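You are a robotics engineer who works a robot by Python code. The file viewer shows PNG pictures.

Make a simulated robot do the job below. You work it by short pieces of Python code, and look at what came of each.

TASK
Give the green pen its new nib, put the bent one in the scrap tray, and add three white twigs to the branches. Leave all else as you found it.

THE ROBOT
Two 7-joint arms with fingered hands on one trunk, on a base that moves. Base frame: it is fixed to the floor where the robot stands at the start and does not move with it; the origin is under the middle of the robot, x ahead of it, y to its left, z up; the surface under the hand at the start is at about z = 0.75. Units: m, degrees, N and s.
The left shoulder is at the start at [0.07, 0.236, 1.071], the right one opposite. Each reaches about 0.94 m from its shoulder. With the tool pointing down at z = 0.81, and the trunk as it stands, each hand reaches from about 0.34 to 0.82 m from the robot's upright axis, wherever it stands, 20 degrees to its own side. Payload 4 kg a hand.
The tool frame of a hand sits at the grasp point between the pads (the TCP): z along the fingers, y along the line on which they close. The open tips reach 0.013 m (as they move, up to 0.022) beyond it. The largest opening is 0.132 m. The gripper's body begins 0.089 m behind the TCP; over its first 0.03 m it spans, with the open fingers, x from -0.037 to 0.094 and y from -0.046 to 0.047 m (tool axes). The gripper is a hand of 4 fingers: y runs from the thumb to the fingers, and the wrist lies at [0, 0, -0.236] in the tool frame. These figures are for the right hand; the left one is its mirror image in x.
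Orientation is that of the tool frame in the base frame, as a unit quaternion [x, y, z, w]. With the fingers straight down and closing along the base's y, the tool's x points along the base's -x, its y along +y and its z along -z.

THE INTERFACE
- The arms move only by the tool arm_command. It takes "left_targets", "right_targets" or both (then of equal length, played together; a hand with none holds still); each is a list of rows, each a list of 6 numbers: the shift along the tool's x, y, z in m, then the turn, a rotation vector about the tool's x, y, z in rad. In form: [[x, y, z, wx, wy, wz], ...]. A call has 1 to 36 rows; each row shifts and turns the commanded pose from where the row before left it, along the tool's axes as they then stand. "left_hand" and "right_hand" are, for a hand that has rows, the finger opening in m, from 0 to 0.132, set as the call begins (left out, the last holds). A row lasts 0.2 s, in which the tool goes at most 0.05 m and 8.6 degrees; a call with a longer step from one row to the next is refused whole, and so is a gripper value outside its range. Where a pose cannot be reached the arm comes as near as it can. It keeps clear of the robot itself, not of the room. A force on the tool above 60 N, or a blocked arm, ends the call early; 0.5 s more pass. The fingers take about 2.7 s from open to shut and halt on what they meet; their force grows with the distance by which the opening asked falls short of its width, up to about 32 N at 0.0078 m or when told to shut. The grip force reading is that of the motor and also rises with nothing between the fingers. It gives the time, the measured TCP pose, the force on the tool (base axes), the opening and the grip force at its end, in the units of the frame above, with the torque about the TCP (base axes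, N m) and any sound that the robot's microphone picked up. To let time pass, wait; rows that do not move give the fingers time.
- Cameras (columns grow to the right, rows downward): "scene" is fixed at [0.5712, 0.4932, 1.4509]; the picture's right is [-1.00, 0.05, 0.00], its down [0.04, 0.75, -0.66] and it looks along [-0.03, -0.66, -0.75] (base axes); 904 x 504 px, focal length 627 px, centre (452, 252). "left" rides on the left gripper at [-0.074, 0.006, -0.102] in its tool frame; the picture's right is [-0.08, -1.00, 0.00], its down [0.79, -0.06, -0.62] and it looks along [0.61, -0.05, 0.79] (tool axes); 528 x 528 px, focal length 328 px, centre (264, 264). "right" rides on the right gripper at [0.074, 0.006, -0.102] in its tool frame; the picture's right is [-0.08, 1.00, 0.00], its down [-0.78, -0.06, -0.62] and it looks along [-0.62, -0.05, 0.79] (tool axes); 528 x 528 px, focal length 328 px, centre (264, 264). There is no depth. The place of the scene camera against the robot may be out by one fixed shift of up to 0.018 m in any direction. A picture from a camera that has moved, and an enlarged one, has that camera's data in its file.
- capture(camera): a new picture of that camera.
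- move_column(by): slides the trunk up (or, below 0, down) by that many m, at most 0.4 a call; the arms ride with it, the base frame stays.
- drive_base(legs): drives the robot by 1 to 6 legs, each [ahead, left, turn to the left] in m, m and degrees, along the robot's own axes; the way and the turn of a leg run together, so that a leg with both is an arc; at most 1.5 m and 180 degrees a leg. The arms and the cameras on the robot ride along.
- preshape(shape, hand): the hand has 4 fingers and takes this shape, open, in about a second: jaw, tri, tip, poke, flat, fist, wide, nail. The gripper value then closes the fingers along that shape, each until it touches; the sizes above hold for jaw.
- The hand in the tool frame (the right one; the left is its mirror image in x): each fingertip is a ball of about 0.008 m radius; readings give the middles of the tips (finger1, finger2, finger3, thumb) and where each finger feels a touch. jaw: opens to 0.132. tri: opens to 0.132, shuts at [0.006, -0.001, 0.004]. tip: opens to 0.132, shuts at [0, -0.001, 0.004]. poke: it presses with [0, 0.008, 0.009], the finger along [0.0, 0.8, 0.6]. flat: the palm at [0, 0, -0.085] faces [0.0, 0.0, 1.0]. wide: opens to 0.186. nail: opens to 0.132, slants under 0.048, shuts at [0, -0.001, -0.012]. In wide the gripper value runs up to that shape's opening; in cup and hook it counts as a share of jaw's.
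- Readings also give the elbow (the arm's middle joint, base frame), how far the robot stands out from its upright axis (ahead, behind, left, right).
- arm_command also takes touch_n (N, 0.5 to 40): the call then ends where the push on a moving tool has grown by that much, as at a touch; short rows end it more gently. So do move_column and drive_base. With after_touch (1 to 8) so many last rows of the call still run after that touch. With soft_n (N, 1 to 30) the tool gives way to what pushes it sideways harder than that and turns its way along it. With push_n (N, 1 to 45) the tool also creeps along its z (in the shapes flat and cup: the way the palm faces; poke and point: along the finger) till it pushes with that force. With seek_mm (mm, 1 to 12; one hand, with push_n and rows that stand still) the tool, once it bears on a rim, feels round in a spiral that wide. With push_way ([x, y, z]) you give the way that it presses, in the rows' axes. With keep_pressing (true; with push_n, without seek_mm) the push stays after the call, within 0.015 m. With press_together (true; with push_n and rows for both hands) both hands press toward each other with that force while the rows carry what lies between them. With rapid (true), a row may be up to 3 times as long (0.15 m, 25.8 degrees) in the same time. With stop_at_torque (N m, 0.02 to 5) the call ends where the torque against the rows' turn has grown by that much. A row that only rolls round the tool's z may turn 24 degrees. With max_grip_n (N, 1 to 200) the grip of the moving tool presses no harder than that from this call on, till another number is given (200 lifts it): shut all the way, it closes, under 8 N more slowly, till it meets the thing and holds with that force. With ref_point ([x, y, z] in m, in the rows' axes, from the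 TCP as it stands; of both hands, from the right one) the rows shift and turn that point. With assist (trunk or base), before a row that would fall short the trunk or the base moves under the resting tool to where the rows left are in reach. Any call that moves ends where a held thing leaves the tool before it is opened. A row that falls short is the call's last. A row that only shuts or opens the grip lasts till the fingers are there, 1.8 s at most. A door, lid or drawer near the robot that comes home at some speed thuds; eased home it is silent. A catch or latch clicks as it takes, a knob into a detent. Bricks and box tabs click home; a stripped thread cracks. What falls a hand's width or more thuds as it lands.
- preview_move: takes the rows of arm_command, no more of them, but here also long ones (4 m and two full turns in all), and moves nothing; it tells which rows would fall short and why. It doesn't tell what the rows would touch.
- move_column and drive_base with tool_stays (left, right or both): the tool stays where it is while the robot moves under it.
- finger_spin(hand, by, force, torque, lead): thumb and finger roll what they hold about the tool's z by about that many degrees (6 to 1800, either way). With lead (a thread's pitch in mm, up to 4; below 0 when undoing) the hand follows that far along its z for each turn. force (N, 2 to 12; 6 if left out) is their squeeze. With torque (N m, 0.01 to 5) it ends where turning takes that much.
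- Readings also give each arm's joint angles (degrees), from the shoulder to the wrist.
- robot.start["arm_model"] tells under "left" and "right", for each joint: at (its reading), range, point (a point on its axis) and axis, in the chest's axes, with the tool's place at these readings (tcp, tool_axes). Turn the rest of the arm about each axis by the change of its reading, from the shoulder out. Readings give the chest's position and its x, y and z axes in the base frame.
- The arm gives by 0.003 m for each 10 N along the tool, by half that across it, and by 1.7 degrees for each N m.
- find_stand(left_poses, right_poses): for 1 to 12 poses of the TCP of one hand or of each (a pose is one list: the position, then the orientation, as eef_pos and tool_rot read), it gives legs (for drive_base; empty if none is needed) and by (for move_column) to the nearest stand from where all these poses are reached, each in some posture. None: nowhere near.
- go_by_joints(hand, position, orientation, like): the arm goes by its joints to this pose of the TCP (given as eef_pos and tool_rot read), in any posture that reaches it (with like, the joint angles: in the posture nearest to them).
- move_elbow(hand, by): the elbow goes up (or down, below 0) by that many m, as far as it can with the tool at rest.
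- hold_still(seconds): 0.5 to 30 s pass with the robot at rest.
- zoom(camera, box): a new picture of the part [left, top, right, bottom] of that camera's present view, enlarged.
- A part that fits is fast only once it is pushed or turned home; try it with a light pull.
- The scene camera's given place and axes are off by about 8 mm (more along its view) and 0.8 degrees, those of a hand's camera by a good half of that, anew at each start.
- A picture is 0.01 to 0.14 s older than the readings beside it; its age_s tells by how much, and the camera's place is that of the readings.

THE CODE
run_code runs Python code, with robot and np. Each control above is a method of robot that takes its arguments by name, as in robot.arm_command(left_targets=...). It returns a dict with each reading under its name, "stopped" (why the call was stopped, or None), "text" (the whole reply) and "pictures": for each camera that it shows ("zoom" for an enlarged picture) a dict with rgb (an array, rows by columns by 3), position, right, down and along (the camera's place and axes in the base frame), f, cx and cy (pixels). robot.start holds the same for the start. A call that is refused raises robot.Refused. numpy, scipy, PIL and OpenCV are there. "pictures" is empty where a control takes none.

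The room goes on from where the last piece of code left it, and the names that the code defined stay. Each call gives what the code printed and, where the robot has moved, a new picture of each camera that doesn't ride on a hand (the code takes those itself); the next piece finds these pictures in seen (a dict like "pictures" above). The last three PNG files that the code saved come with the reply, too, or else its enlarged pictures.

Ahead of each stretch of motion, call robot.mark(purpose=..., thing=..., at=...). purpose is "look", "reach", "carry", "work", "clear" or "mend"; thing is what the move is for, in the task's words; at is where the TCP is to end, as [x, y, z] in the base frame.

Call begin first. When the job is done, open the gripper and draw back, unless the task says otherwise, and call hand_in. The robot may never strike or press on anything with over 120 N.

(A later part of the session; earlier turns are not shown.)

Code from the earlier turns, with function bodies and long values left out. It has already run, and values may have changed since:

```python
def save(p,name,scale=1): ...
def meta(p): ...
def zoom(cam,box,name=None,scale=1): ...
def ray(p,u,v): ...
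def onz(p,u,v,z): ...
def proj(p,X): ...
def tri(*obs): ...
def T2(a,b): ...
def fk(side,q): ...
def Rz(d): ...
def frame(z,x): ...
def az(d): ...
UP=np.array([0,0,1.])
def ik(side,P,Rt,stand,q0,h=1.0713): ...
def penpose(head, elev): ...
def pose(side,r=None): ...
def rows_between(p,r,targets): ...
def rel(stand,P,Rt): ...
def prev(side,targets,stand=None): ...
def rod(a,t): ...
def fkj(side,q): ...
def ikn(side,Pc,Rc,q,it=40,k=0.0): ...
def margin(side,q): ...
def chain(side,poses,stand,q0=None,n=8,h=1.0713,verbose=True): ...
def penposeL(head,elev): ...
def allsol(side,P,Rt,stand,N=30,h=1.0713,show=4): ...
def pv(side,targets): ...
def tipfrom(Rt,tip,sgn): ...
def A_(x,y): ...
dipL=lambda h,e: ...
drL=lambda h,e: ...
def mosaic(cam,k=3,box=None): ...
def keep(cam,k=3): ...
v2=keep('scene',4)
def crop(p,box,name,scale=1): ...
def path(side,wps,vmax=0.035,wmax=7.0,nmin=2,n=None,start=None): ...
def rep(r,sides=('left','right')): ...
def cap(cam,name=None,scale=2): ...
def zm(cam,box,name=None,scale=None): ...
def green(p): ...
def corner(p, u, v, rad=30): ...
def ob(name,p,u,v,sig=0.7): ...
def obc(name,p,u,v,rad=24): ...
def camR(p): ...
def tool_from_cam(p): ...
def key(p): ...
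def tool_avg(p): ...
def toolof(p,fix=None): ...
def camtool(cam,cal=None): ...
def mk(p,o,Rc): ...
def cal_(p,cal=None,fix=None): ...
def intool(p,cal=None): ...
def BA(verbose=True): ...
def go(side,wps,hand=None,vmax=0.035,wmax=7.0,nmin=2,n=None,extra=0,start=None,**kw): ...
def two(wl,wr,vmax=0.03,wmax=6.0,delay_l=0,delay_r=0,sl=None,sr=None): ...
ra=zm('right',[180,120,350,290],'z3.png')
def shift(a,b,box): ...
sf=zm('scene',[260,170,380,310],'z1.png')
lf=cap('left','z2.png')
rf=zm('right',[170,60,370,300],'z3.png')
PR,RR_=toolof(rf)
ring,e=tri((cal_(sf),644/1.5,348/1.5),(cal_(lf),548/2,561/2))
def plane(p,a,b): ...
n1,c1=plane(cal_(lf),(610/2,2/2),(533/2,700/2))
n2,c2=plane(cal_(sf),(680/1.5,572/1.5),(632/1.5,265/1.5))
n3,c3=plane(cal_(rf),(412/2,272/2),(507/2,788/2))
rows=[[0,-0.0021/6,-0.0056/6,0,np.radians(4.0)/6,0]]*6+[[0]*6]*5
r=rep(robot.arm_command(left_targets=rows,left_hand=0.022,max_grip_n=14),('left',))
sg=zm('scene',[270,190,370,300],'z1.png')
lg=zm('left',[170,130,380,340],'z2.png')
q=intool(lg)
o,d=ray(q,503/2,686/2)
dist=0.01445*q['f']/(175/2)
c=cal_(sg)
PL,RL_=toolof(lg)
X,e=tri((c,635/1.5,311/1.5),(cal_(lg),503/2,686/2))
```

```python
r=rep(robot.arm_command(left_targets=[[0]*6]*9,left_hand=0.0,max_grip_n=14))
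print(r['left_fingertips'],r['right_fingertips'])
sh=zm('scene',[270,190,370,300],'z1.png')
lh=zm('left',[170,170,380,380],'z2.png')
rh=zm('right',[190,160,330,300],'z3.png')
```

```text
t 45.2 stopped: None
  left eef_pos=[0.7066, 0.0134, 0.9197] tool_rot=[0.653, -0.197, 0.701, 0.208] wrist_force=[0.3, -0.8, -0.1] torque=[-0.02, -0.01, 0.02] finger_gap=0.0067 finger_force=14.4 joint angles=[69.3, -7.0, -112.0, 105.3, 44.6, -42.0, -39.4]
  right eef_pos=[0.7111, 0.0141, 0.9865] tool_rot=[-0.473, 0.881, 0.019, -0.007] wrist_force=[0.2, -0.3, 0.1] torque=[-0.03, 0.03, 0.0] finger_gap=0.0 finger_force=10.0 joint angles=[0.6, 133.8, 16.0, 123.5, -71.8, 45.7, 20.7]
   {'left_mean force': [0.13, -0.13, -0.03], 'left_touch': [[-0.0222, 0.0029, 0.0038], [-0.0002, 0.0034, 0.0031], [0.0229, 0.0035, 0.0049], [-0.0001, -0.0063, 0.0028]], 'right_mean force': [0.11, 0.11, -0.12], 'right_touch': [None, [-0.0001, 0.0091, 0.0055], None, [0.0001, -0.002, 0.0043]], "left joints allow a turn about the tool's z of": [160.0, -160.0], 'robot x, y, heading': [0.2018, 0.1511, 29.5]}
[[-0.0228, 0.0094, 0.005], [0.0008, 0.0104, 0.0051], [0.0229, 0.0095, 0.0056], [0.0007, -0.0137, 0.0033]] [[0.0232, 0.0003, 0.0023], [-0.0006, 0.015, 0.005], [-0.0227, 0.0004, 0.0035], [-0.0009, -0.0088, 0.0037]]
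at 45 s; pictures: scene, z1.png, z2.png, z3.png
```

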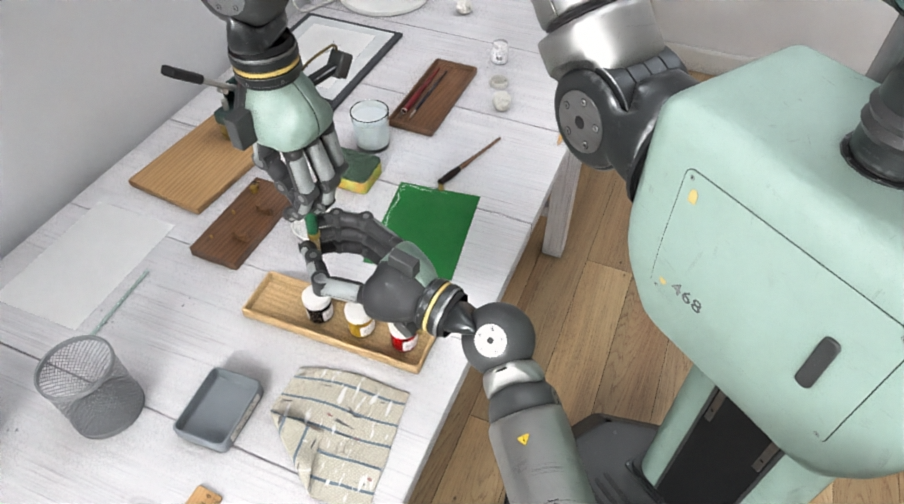

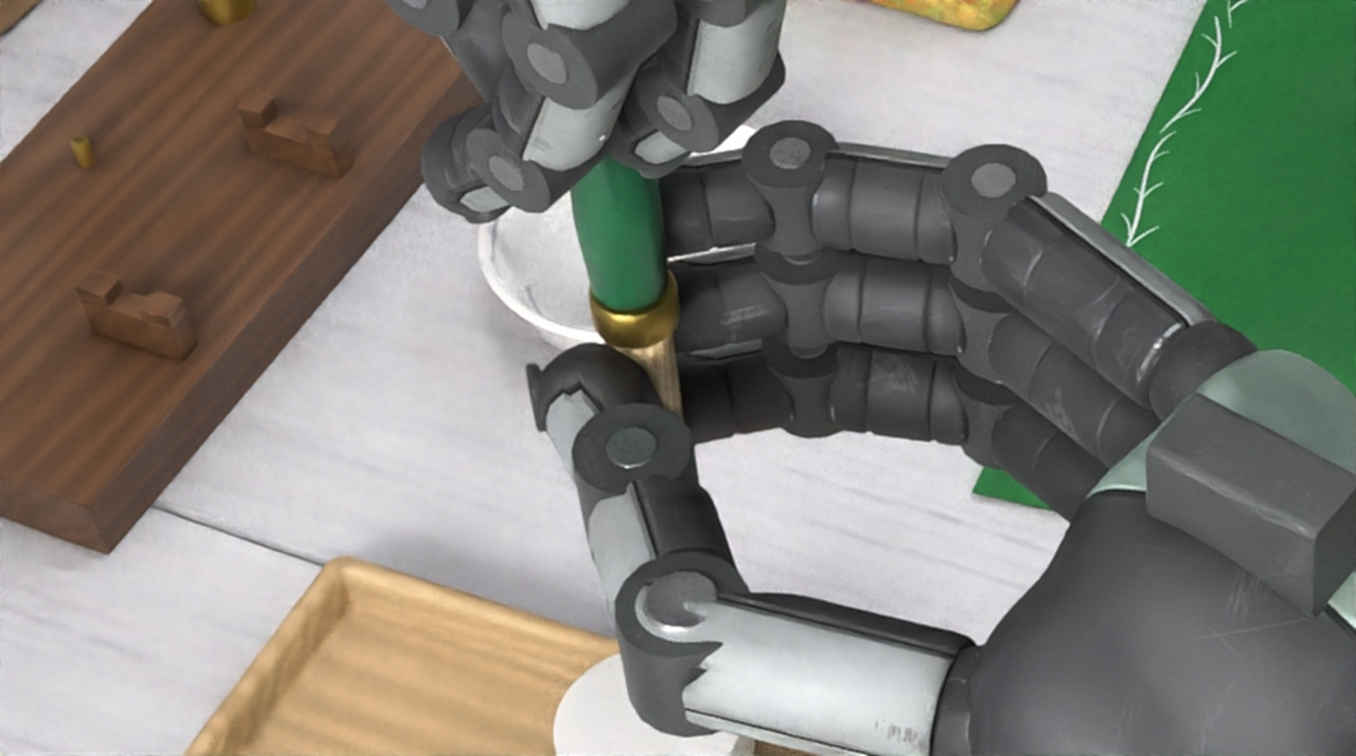

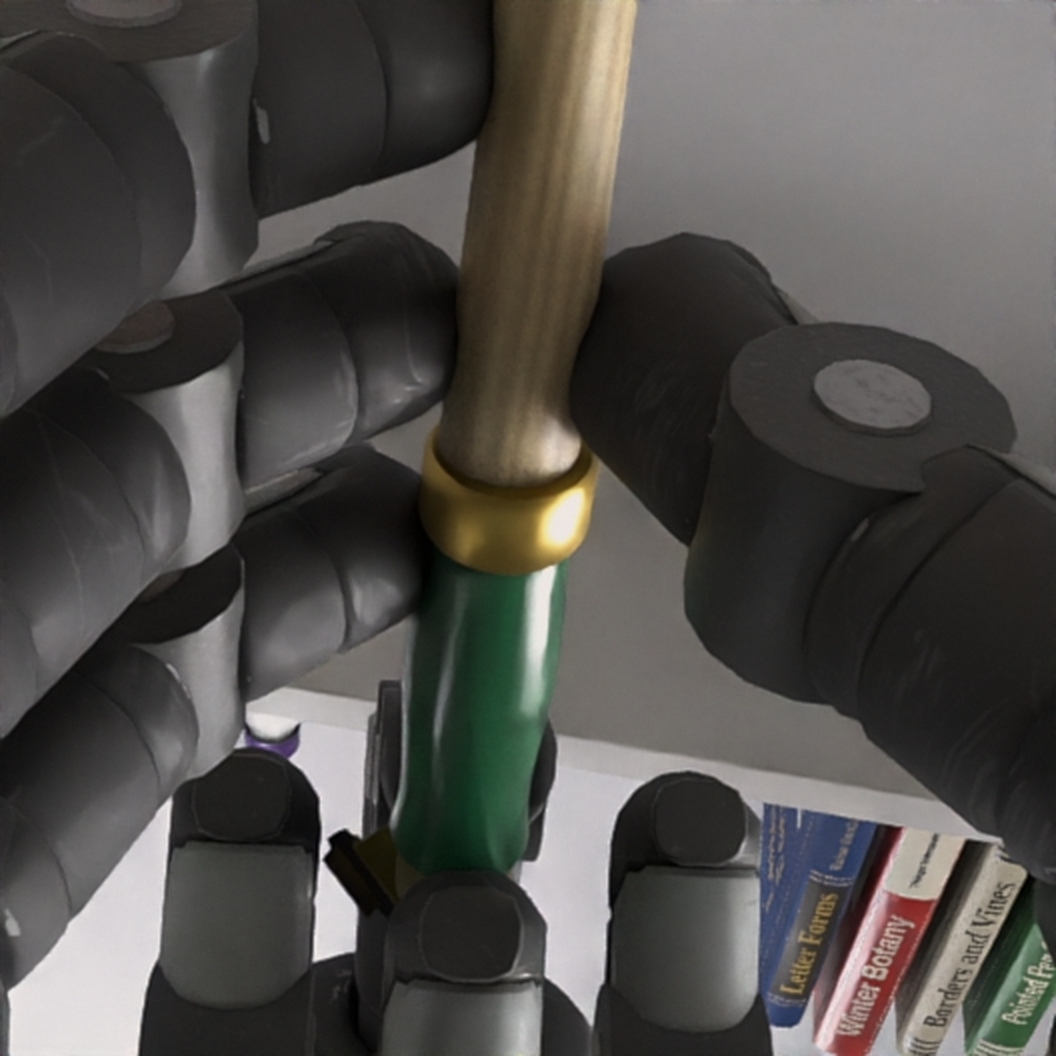

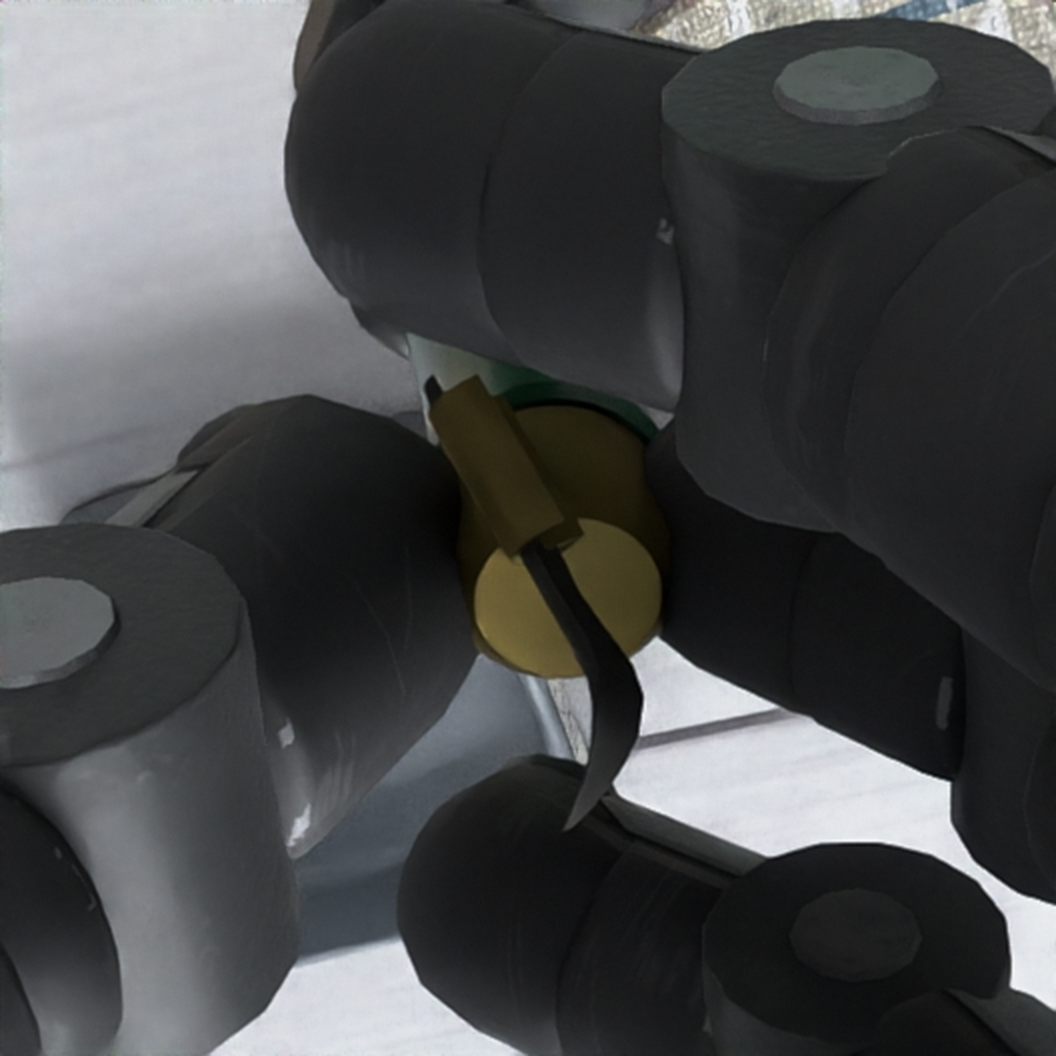

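```python
PL,RL_=toolof(lh);PR,RR_=toolof(rh)
SEAT=dict(PL=PL,RL=RL_,PR=PR,RR=RR_)
n1,c1=plane(cal_(lh),(565/2,2/2),(460/2,835/2));n2,c2=plane(cal_(sg),(672/1.5,490/1.5),(615/1.5,190/1.5))
d=np.cross(n1,n2);d/=np.linalg.norm(d);d*=np.sign(d[2]);print('axis L',RL_.T@d,'axis R',RR_.T@d,'Lx in R',RR_.T@RL_[:,0])
AX=d;dr=RR_.T@AX
robot.mark(purpose='work',thing='bent nib',at=list(map(float,PR+AX*0.012)))
r=rep(robot.arm_command(right_targets=[list(dr*0.001)+[0,0,0]]*4+[[0]*6]*3,touch_n=7))
li=zm('left',[190,270,330,410],'z2.png')
ri=zm('right',[190,160,330,300],'z3.png')
```

```text
axis L [0.9991 0.0097 0.042 ] axis R [ 0.01    0.0663 -0.9978] Lx in R [ 0.0003  0.1082 -0.9941]
t 46.9 stopped: None
  left eef_pos=[0.7067, 0.0145, 0.9226] tool_rot=[0.653, -0.197, 0.701, 0.208] wrist_force=[0.1, -0.4, 4.4] torque=[0.03, -0.02, 0.02] finger_gap=0.0067 finger_force=14.1 joint angles=[69.4, -7.0, -111.9, 105.4, 44.6, -42.0, -39.4]
  right eef_pos=[0.7097, 0.0132, 0.9901] tool_rot=[-0.473, 0.881, 0.019, -0.007] wrist_force=[-0.1, 0.4, -5.3] torque=[-0.04, 0.01, 0.03] finger_gap=0.0 finger_force=10.2 joint angles=[0.9, 134.0, 16.0, 123.2, -72.1, 46.2, 20.3]
   {'left_mean force': [-0.53, -0.12, 4.62], 'left_touch': [[-0.0231, 0.0032, 0.0024], [-0.0001, 0.0034, 0.0036], [0.0225, 0.0048, 0.0051], [0.0004, -0.0061, 0.0036]], 'right_mean force': [0.23, 0.12, -4.84], 'right_touch': [None, [0.0001, 0.0092, 0.0063], None, [0.0005, -0.0029, 0.0044]], "right joints allow a turn about the tool's z of": [150.0, -190.0], 'robot x, y, heading': [0.2018, 0.1511, 29.5]}
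at 47 s; pictures: scene, z2.png, z3.png
```

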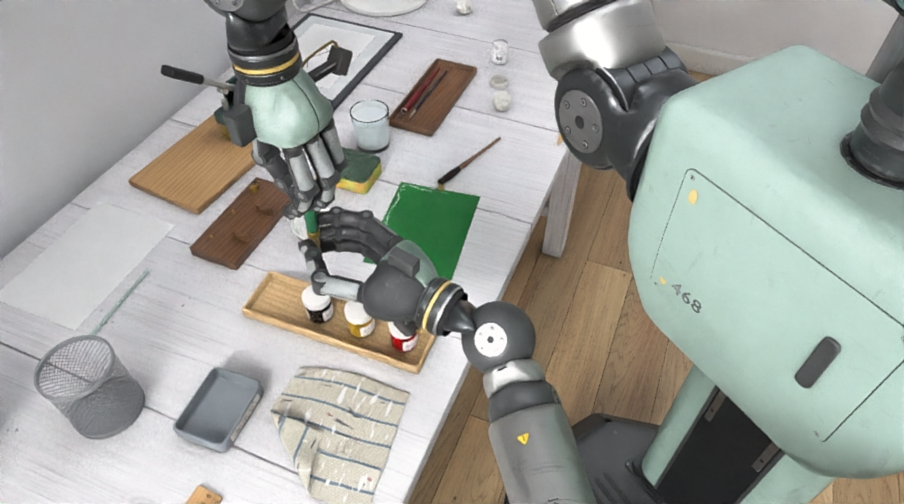

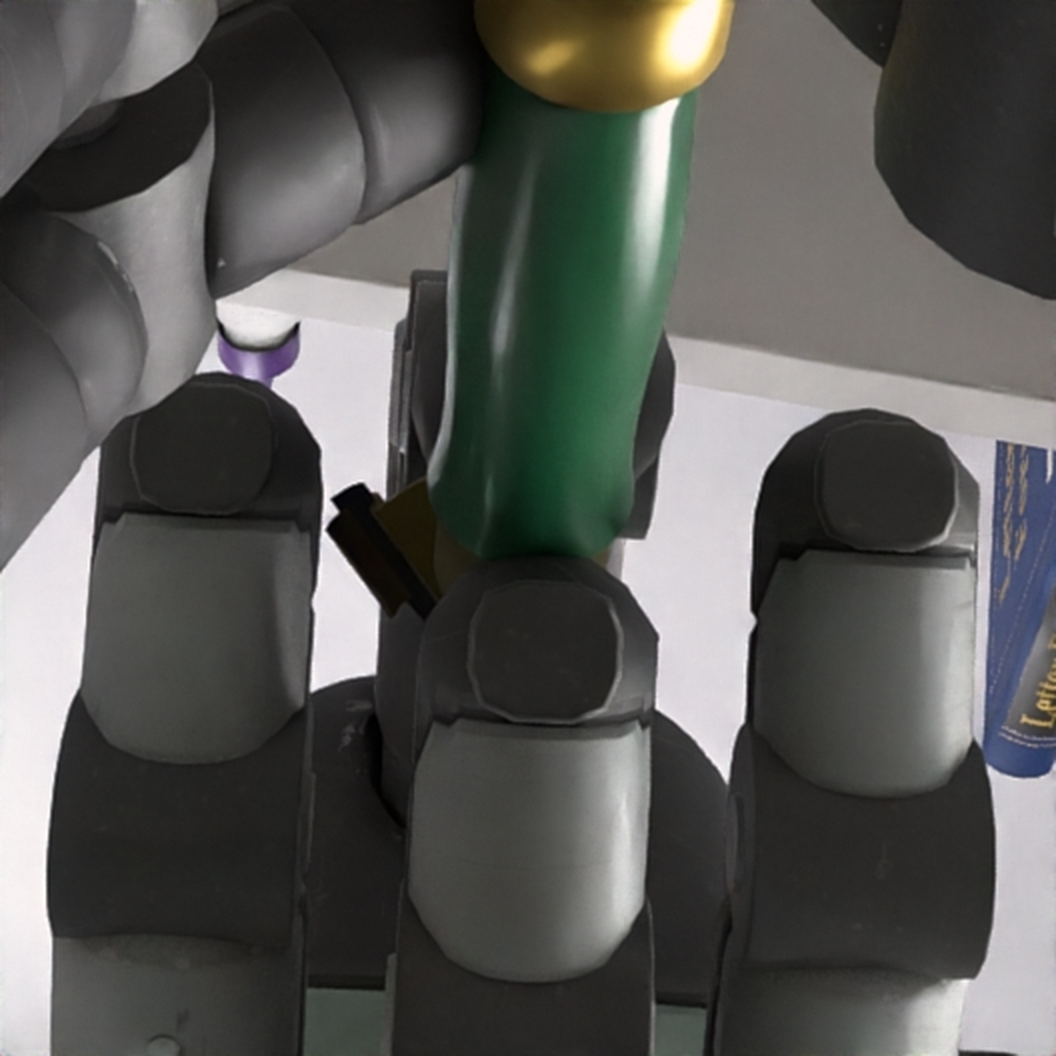

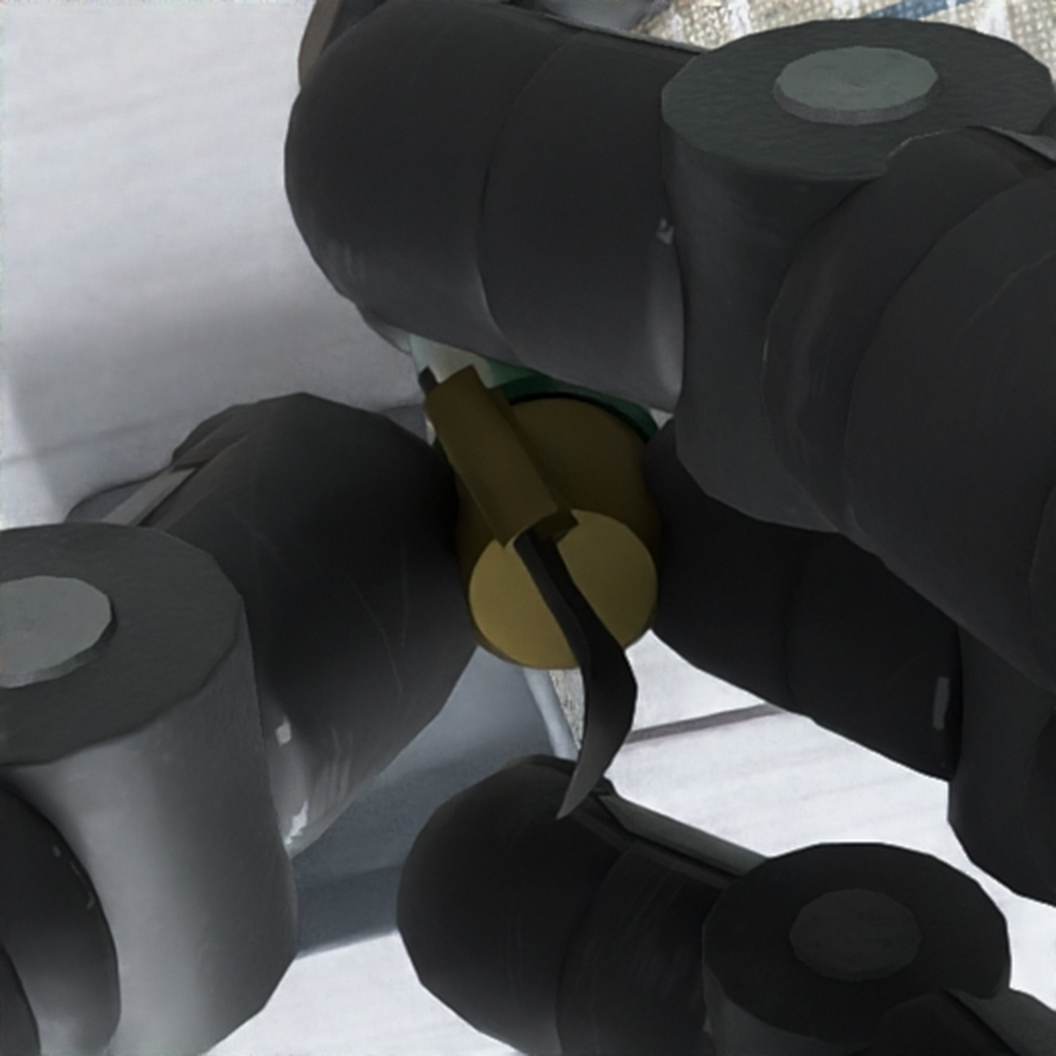

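```python
r=rep(robot.arm_command(right_targets=[list(dr*0.001)+[0,0,0]]*5+[[0]*6]*3,touch_n=6))
lj=zm('left',[190,270,330,410],'z2.png')
rj=zm('right',[190,160,330,300],'z3.png')
```

```text
t 48.7 stopped: None
  left eef_pos=[0.707, 0.0156, 0.9186] tool_rot=[0.654, -0.198, 0.7, 0.208] wrist_force=[-0.8, 0.1, -0.8] torque=[0.06, 0.0, 0.04] finger_gap=0.006 finger_force=14.3 joint angles=[69.3, -7.0, -112.1, 105.3, 44.6, -42.0, -39.4]
  right eef_pos=[0.7095, 0.0151, 0.9951] tool_rot=[-0.473, 0.881, 0.019, -0.007] wrist_force=[-0.1, 0.3, 0.2] torque=[0.03, 0.0, -0.04] finger_gap=0.0 finger_force=9.7 joint angles=[1.2, 134.5, 16.2, 122.8, -72.4, 47.1, 19.9]
   {'left_mean force': [-0.19, 0.2, -0.34], 'left_touch': [[-0.0231, 0.0037, 0.0049], [0.0008, 0.0038, 0.0037], [0.0226, 0.0036, 0.0049], [-0.0006, -0.0069, 0.0032]], 'right_mean force': [0.39, 0.13, -0.09], 'right_touch': [None, [0.0013, 0.0089, 0.0048], None, [0.0006, -0.0033, 0.0044]], "right joints allow a turn about the tool's z of": [150.0, -190.0], 'robot x, y, heading': [0.2018, 0.1511, 29.5], 'heard': 'pop'}
at 49 s; pictures: scene, z2.png, z3.png
```

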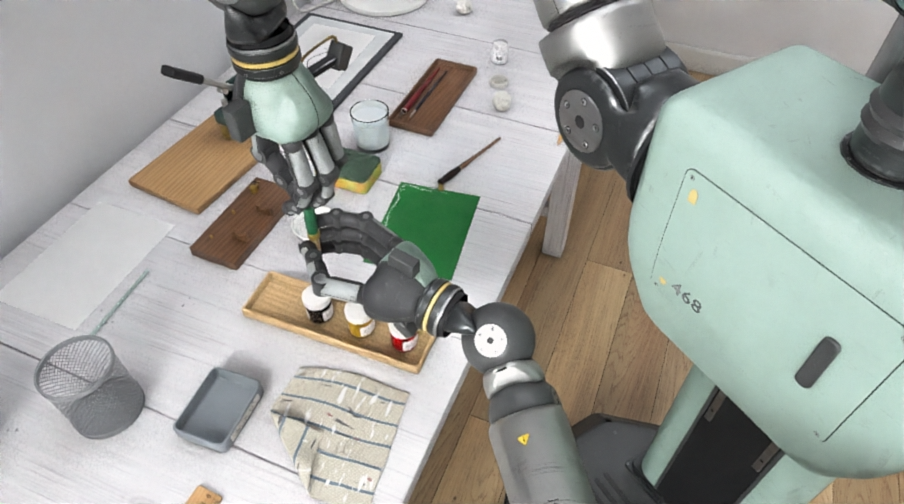

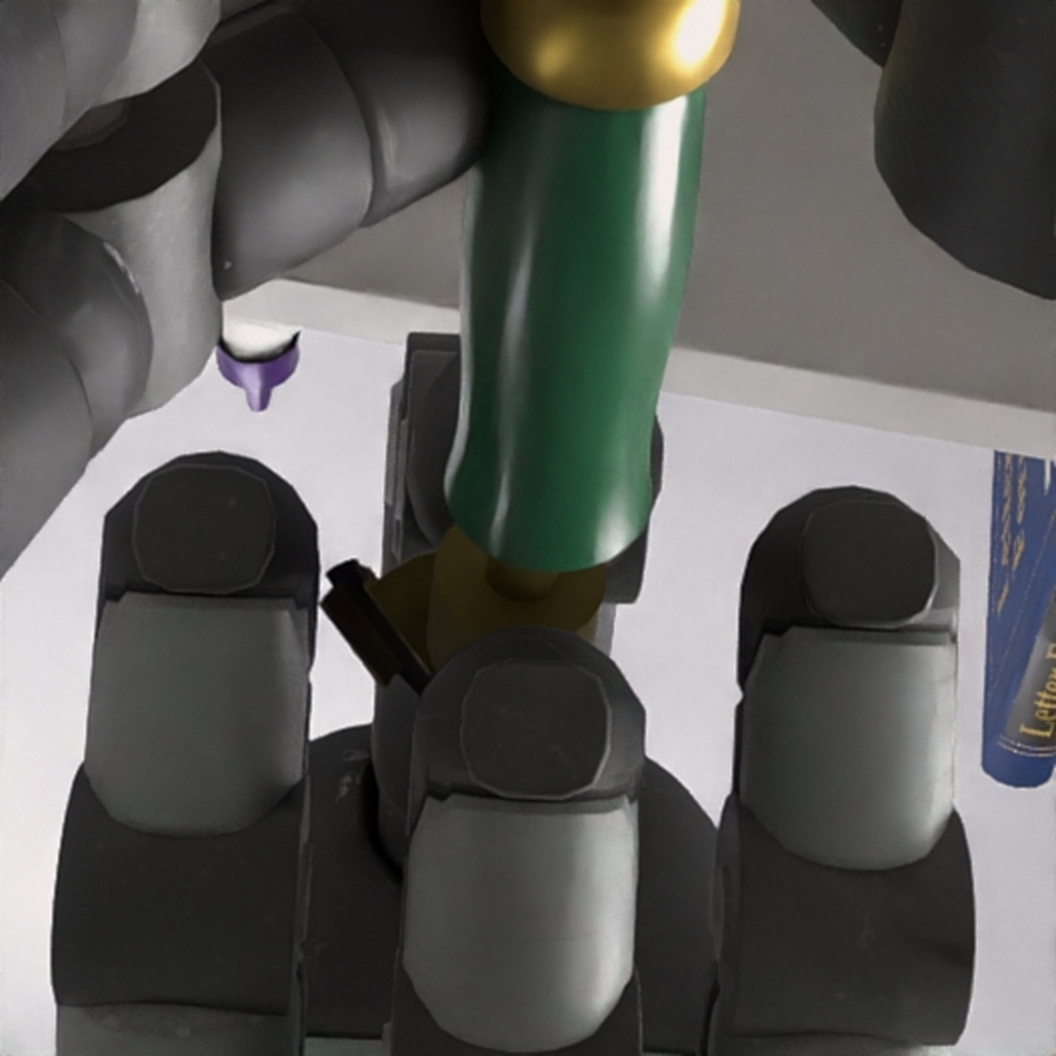

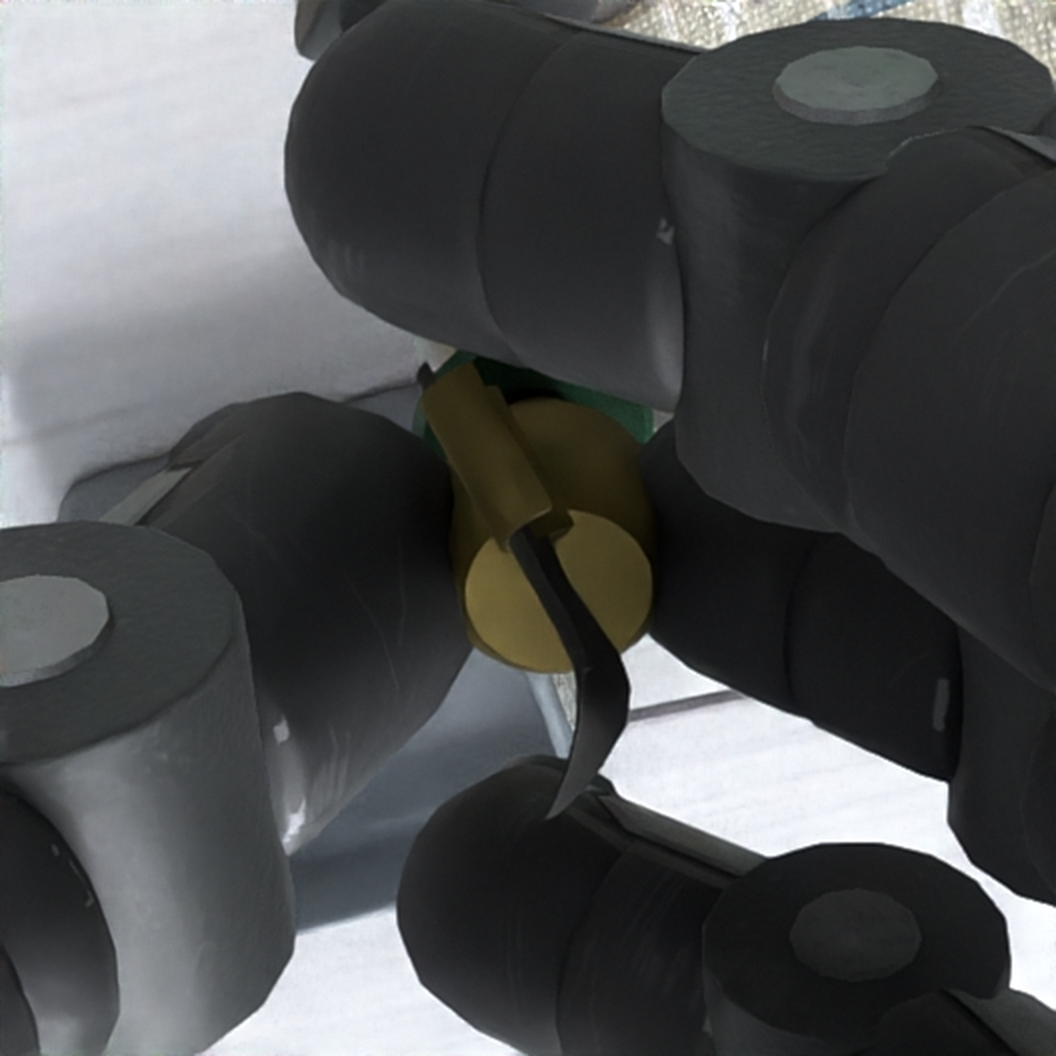

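```python
robot.mark(purpose='carry',thing='bent nib',at=list(map(float,PR+AX*0.04)))
r=rep(robot.arm_command(right_targets=[list(dr*s)+[0,0,0] for s in(0.003,0.006,0.009,0.009,0.004)]))
sk=zm('scene',[275,165,335,235],'z1.png')
lk=zm('left',[190,310,330,450],'z2.png')
rk=zm('right',[190,130,330,270],'z3.png')
```

```text
t 50.0 stopped: None
  left eef_pos=[0.7071, 0.0157, 0.9188] tool_rot=[0.654, -0.197, 0.7, 0.208] wrist_force=[-0.1, -0.4, -1.0] torque=[0.03, 0.0, 0.0] finger_gap=0.0065 finger_force=13.6 joint angles=[69.3, -7.0, -112.0, 105.3, 44.6, -42.0, -39.4]
  right eef_pos=[0.7078, 0.014, 1.0264] tool_rot=[-0.473, 0.881, 0.019, -0.007] wrist_force=[-1.0, -0.5, -0.2] torque=[0.0, 0.0, 0.05] finger_gap=0.0 finger_force=10.4 joint angles=[2.8, 137.6, 16.9, 119.7, -74.6, 51.5, 16.8]
   {'left_touch': [[-0.0229, 0.0033, 0.0028], [-0.0003, 0.0038, 0.004], [0.0232, 0.0039, 0.0055], [0.0002, -0.0067, 0.0025]], 'right_touch': [None, [-0.0002, 0.009, 0.0047], None, [0.0, -0.0028, 0.004]], "right joints allow a turn about the tool's z of": [150.0, -190.0], 'robot x, y, heading': [0.2018, 0.151, 29.5]}
at 50 s; pictures: scene, z1.png, z2.png, z3.png
```

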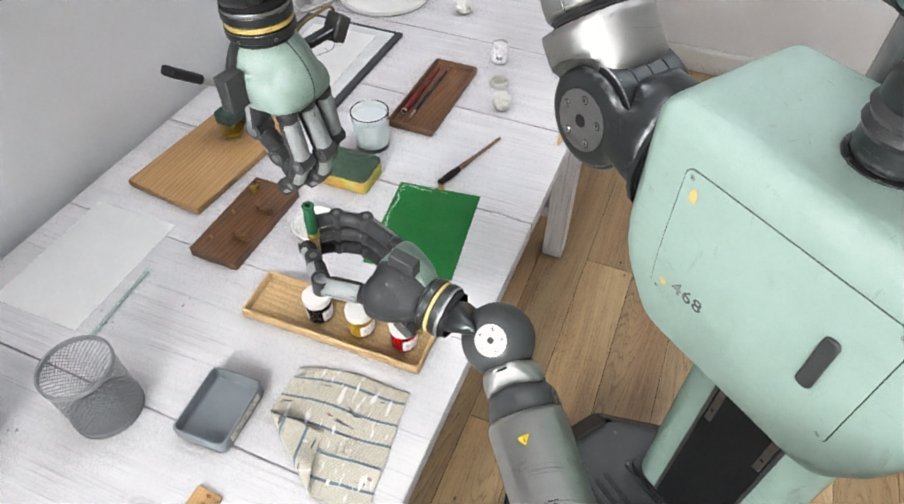

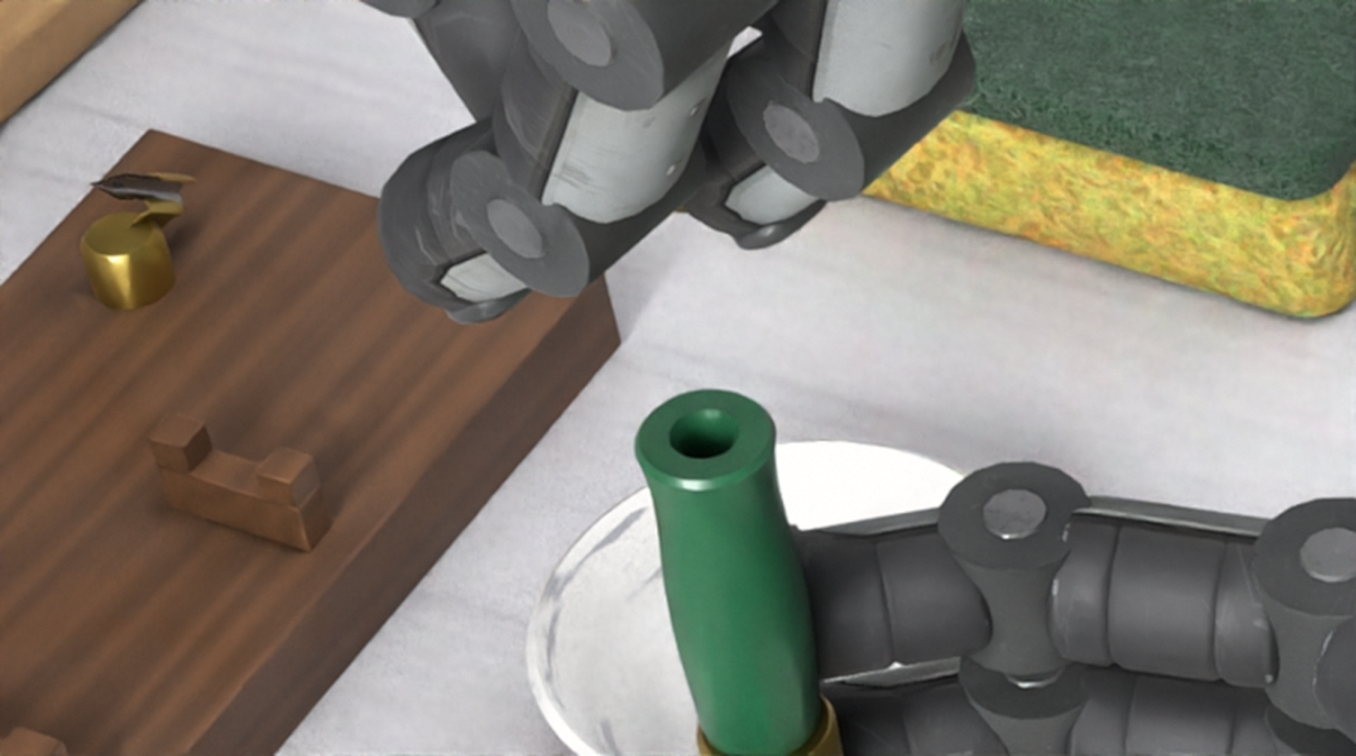

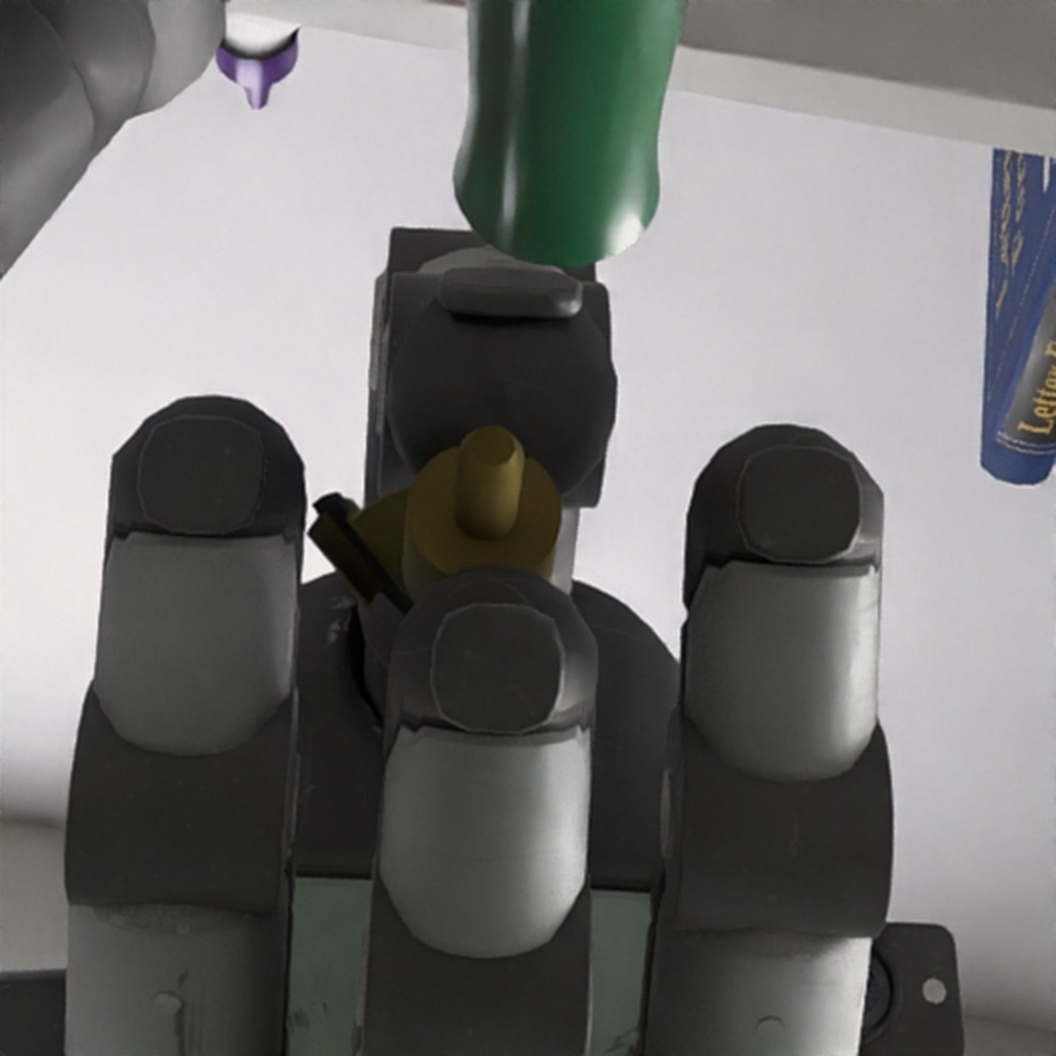

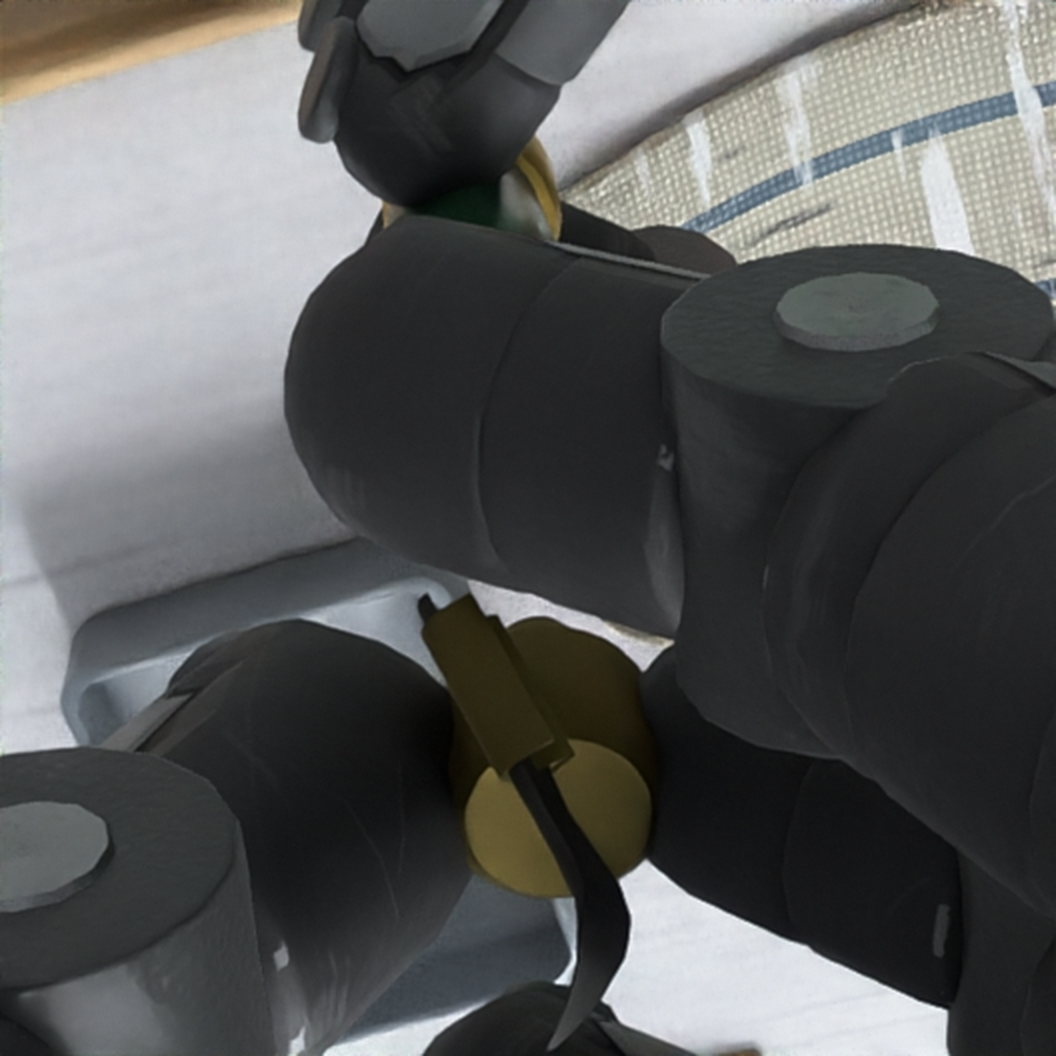

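```python
st=zm('scene',[160,355,290,465],'z1.png')
c=cal_(st);cr=cal_(ra)
X,e=tri((c,222*1,330*1),(cr,325/2,876/2));print(X,e)
X2,e=tri((c,432,412),(cr,587/2,818/2));print(X2,e)
X3,e=tri((c,408,60),(cr,200/2,585/2));print(X3,e)
zr_=np.mean([X[2],X2[2],X3[2]])
cs=[onz(c,u,v,zr_) for u,v in((408,60),(610,125),(432,412),(222,330))];print(np.array(cs),np.mean(cs,0))
print([np.linalg.norm(cs[i]-cs[(i+1)%4]) for i in range(4)],np.degrees(np.arctan2(*(cs[0]-cs[3])[1::-1]))%360)
TRAY=np.mean(cs,0)
```

```text
[0.8804 0.1632 0.7689] [0.0005, 0.0005]
[0.8217 0.1875 0.7696] [0.0004, 0.0004]
[0.8492 0.0868 0.7704] [0.0001, 0.0001]
[[0.8495 0.0863 0.7696]
 [0.7917 0.1081 0.7696]
 [0.8221 0.1874 0.7696]
 [0.8795 0.1637 0.7696]] [0.8357 0.1364 0.7696]
[np.float64(0.061830482843745635), np.float64(0.08491304589429259), np.float64(0.062100458219544435), np.float64(0.08298538488209993)] 248.81748546934142
at 50 s; pictures: z1.png
```

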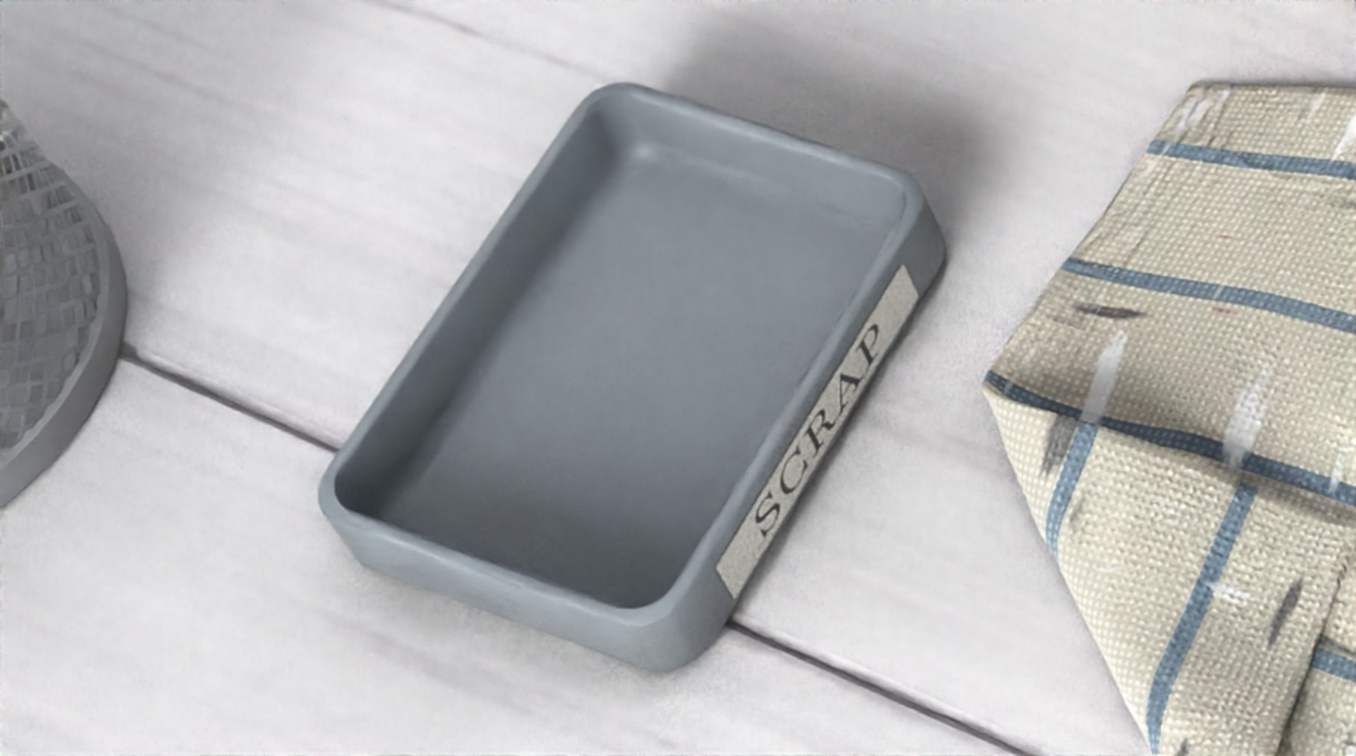

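```python
c=cal_(v2);b=onz(c,213*2,812*2,0.75);print('cup base',b)
for z in(0.83,0.85,0.87):print(onz(c,148*2,735*2,z),np.linalg.norm(onz(c,228*2,715*2,z)-onz(c,70*2,755*2,z))/2)
RT=frame(-UP,az(248));PT=np.array([0.8357,0.1364,0.781])+RT[:,1]*0.0005
wp=[((0.775,0.072,1.02),frame(-UP,az(240))),((0.828,0.128,0.92),RT),(PT,RT)]
rows=path('right',wp,vmax=0.03);print(len(rows));print(robot.preview_move(right_targets=rows)['text'])
```

```text
cup base [0.9784 0.1232 0.75  ]
[0.9842 0.1177 0.83  ] 0.04136547001755549
[0.9709 0.1303 0.85  ] 0.040023163813211644
[0.9576 0.143  0.87  ] 0.038680857608867934
14
every row is in reach
right fingertips at the last pose, as now bent (base frame): [[0.827, 0.116, 0.779], [0.823, 0.143, 0.776], [0.844, 0.159, 0.779], [0.845, 0.134, 0.778]]
at 50 s; pictures: scene
```

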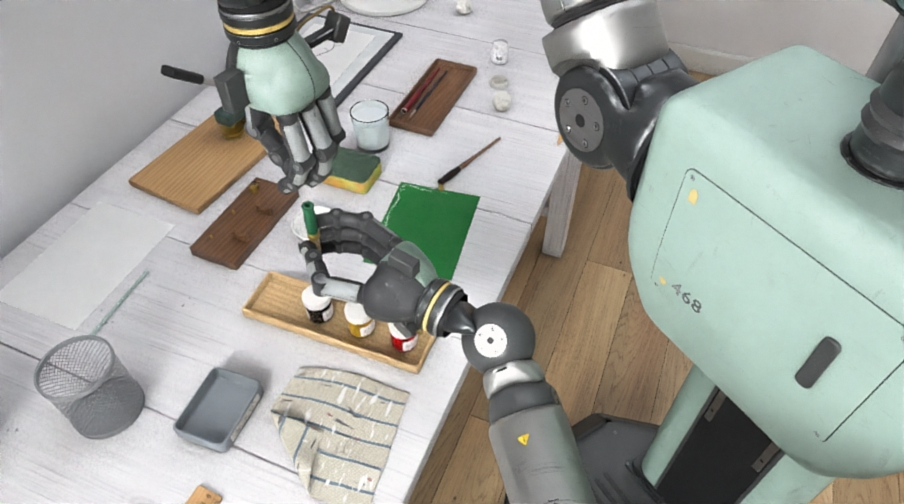

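```python
robot.mark(purpose='carry',thing='bent nib',at=list(map(float,PT)))
r=rep(robot.arm_command(right_targets=rows))
rm=cap('right','z1.png');s_=zm('scene',[160,340,290,465],'z2.png')
```

```text
t 53.3 stopped: None
  left eef_pos=[0.7069, 0.0155, 0.9189] tool_rot=[0.654, -0.199, 0.699, 0.209] wrist_force=[-0.6, -0.1, -0.6] torque=[0.01, 0.01, 0.01] finger_gap=0.0065 finger_force=13.7 joint angles=[69.3, -7.1, -112.1, 105.4, 44.7, -42.1, -39.6]
  right eef_pos=[0.8374, 0.1365, 0.7823] tool_rot=[-0.558, 0.83, 0.002, 0.0] wrist_force=[0.5, 0.0, 0.3] torque=[-0.03, -0.02, 0.01] finger_gap=0.0 finger_force=10.0 joint angles=[-52.6, 141.1, 35.2, 99.2, -56.8, 23.4, 15.0]
   {'left_touch': [[-0.0226, 0.0029, 0.0027], [0.0002, 0.004, 0.0037], [0.0228, 0.0046, 0.005], [0.0003, -0.0072, 0.0032]], 'right_touch': [None, [0.0001, 0.0088, 0.005], None, [-0.0001, -0.0029, 0.0036]], "right joints allow a turn about the tool's z of": [160.0, -190.0], 'robot x, y, heading': [0.2018, 0.151, 29.5]}
at 53 s; pictures: scene, z1.png, z2.png
```

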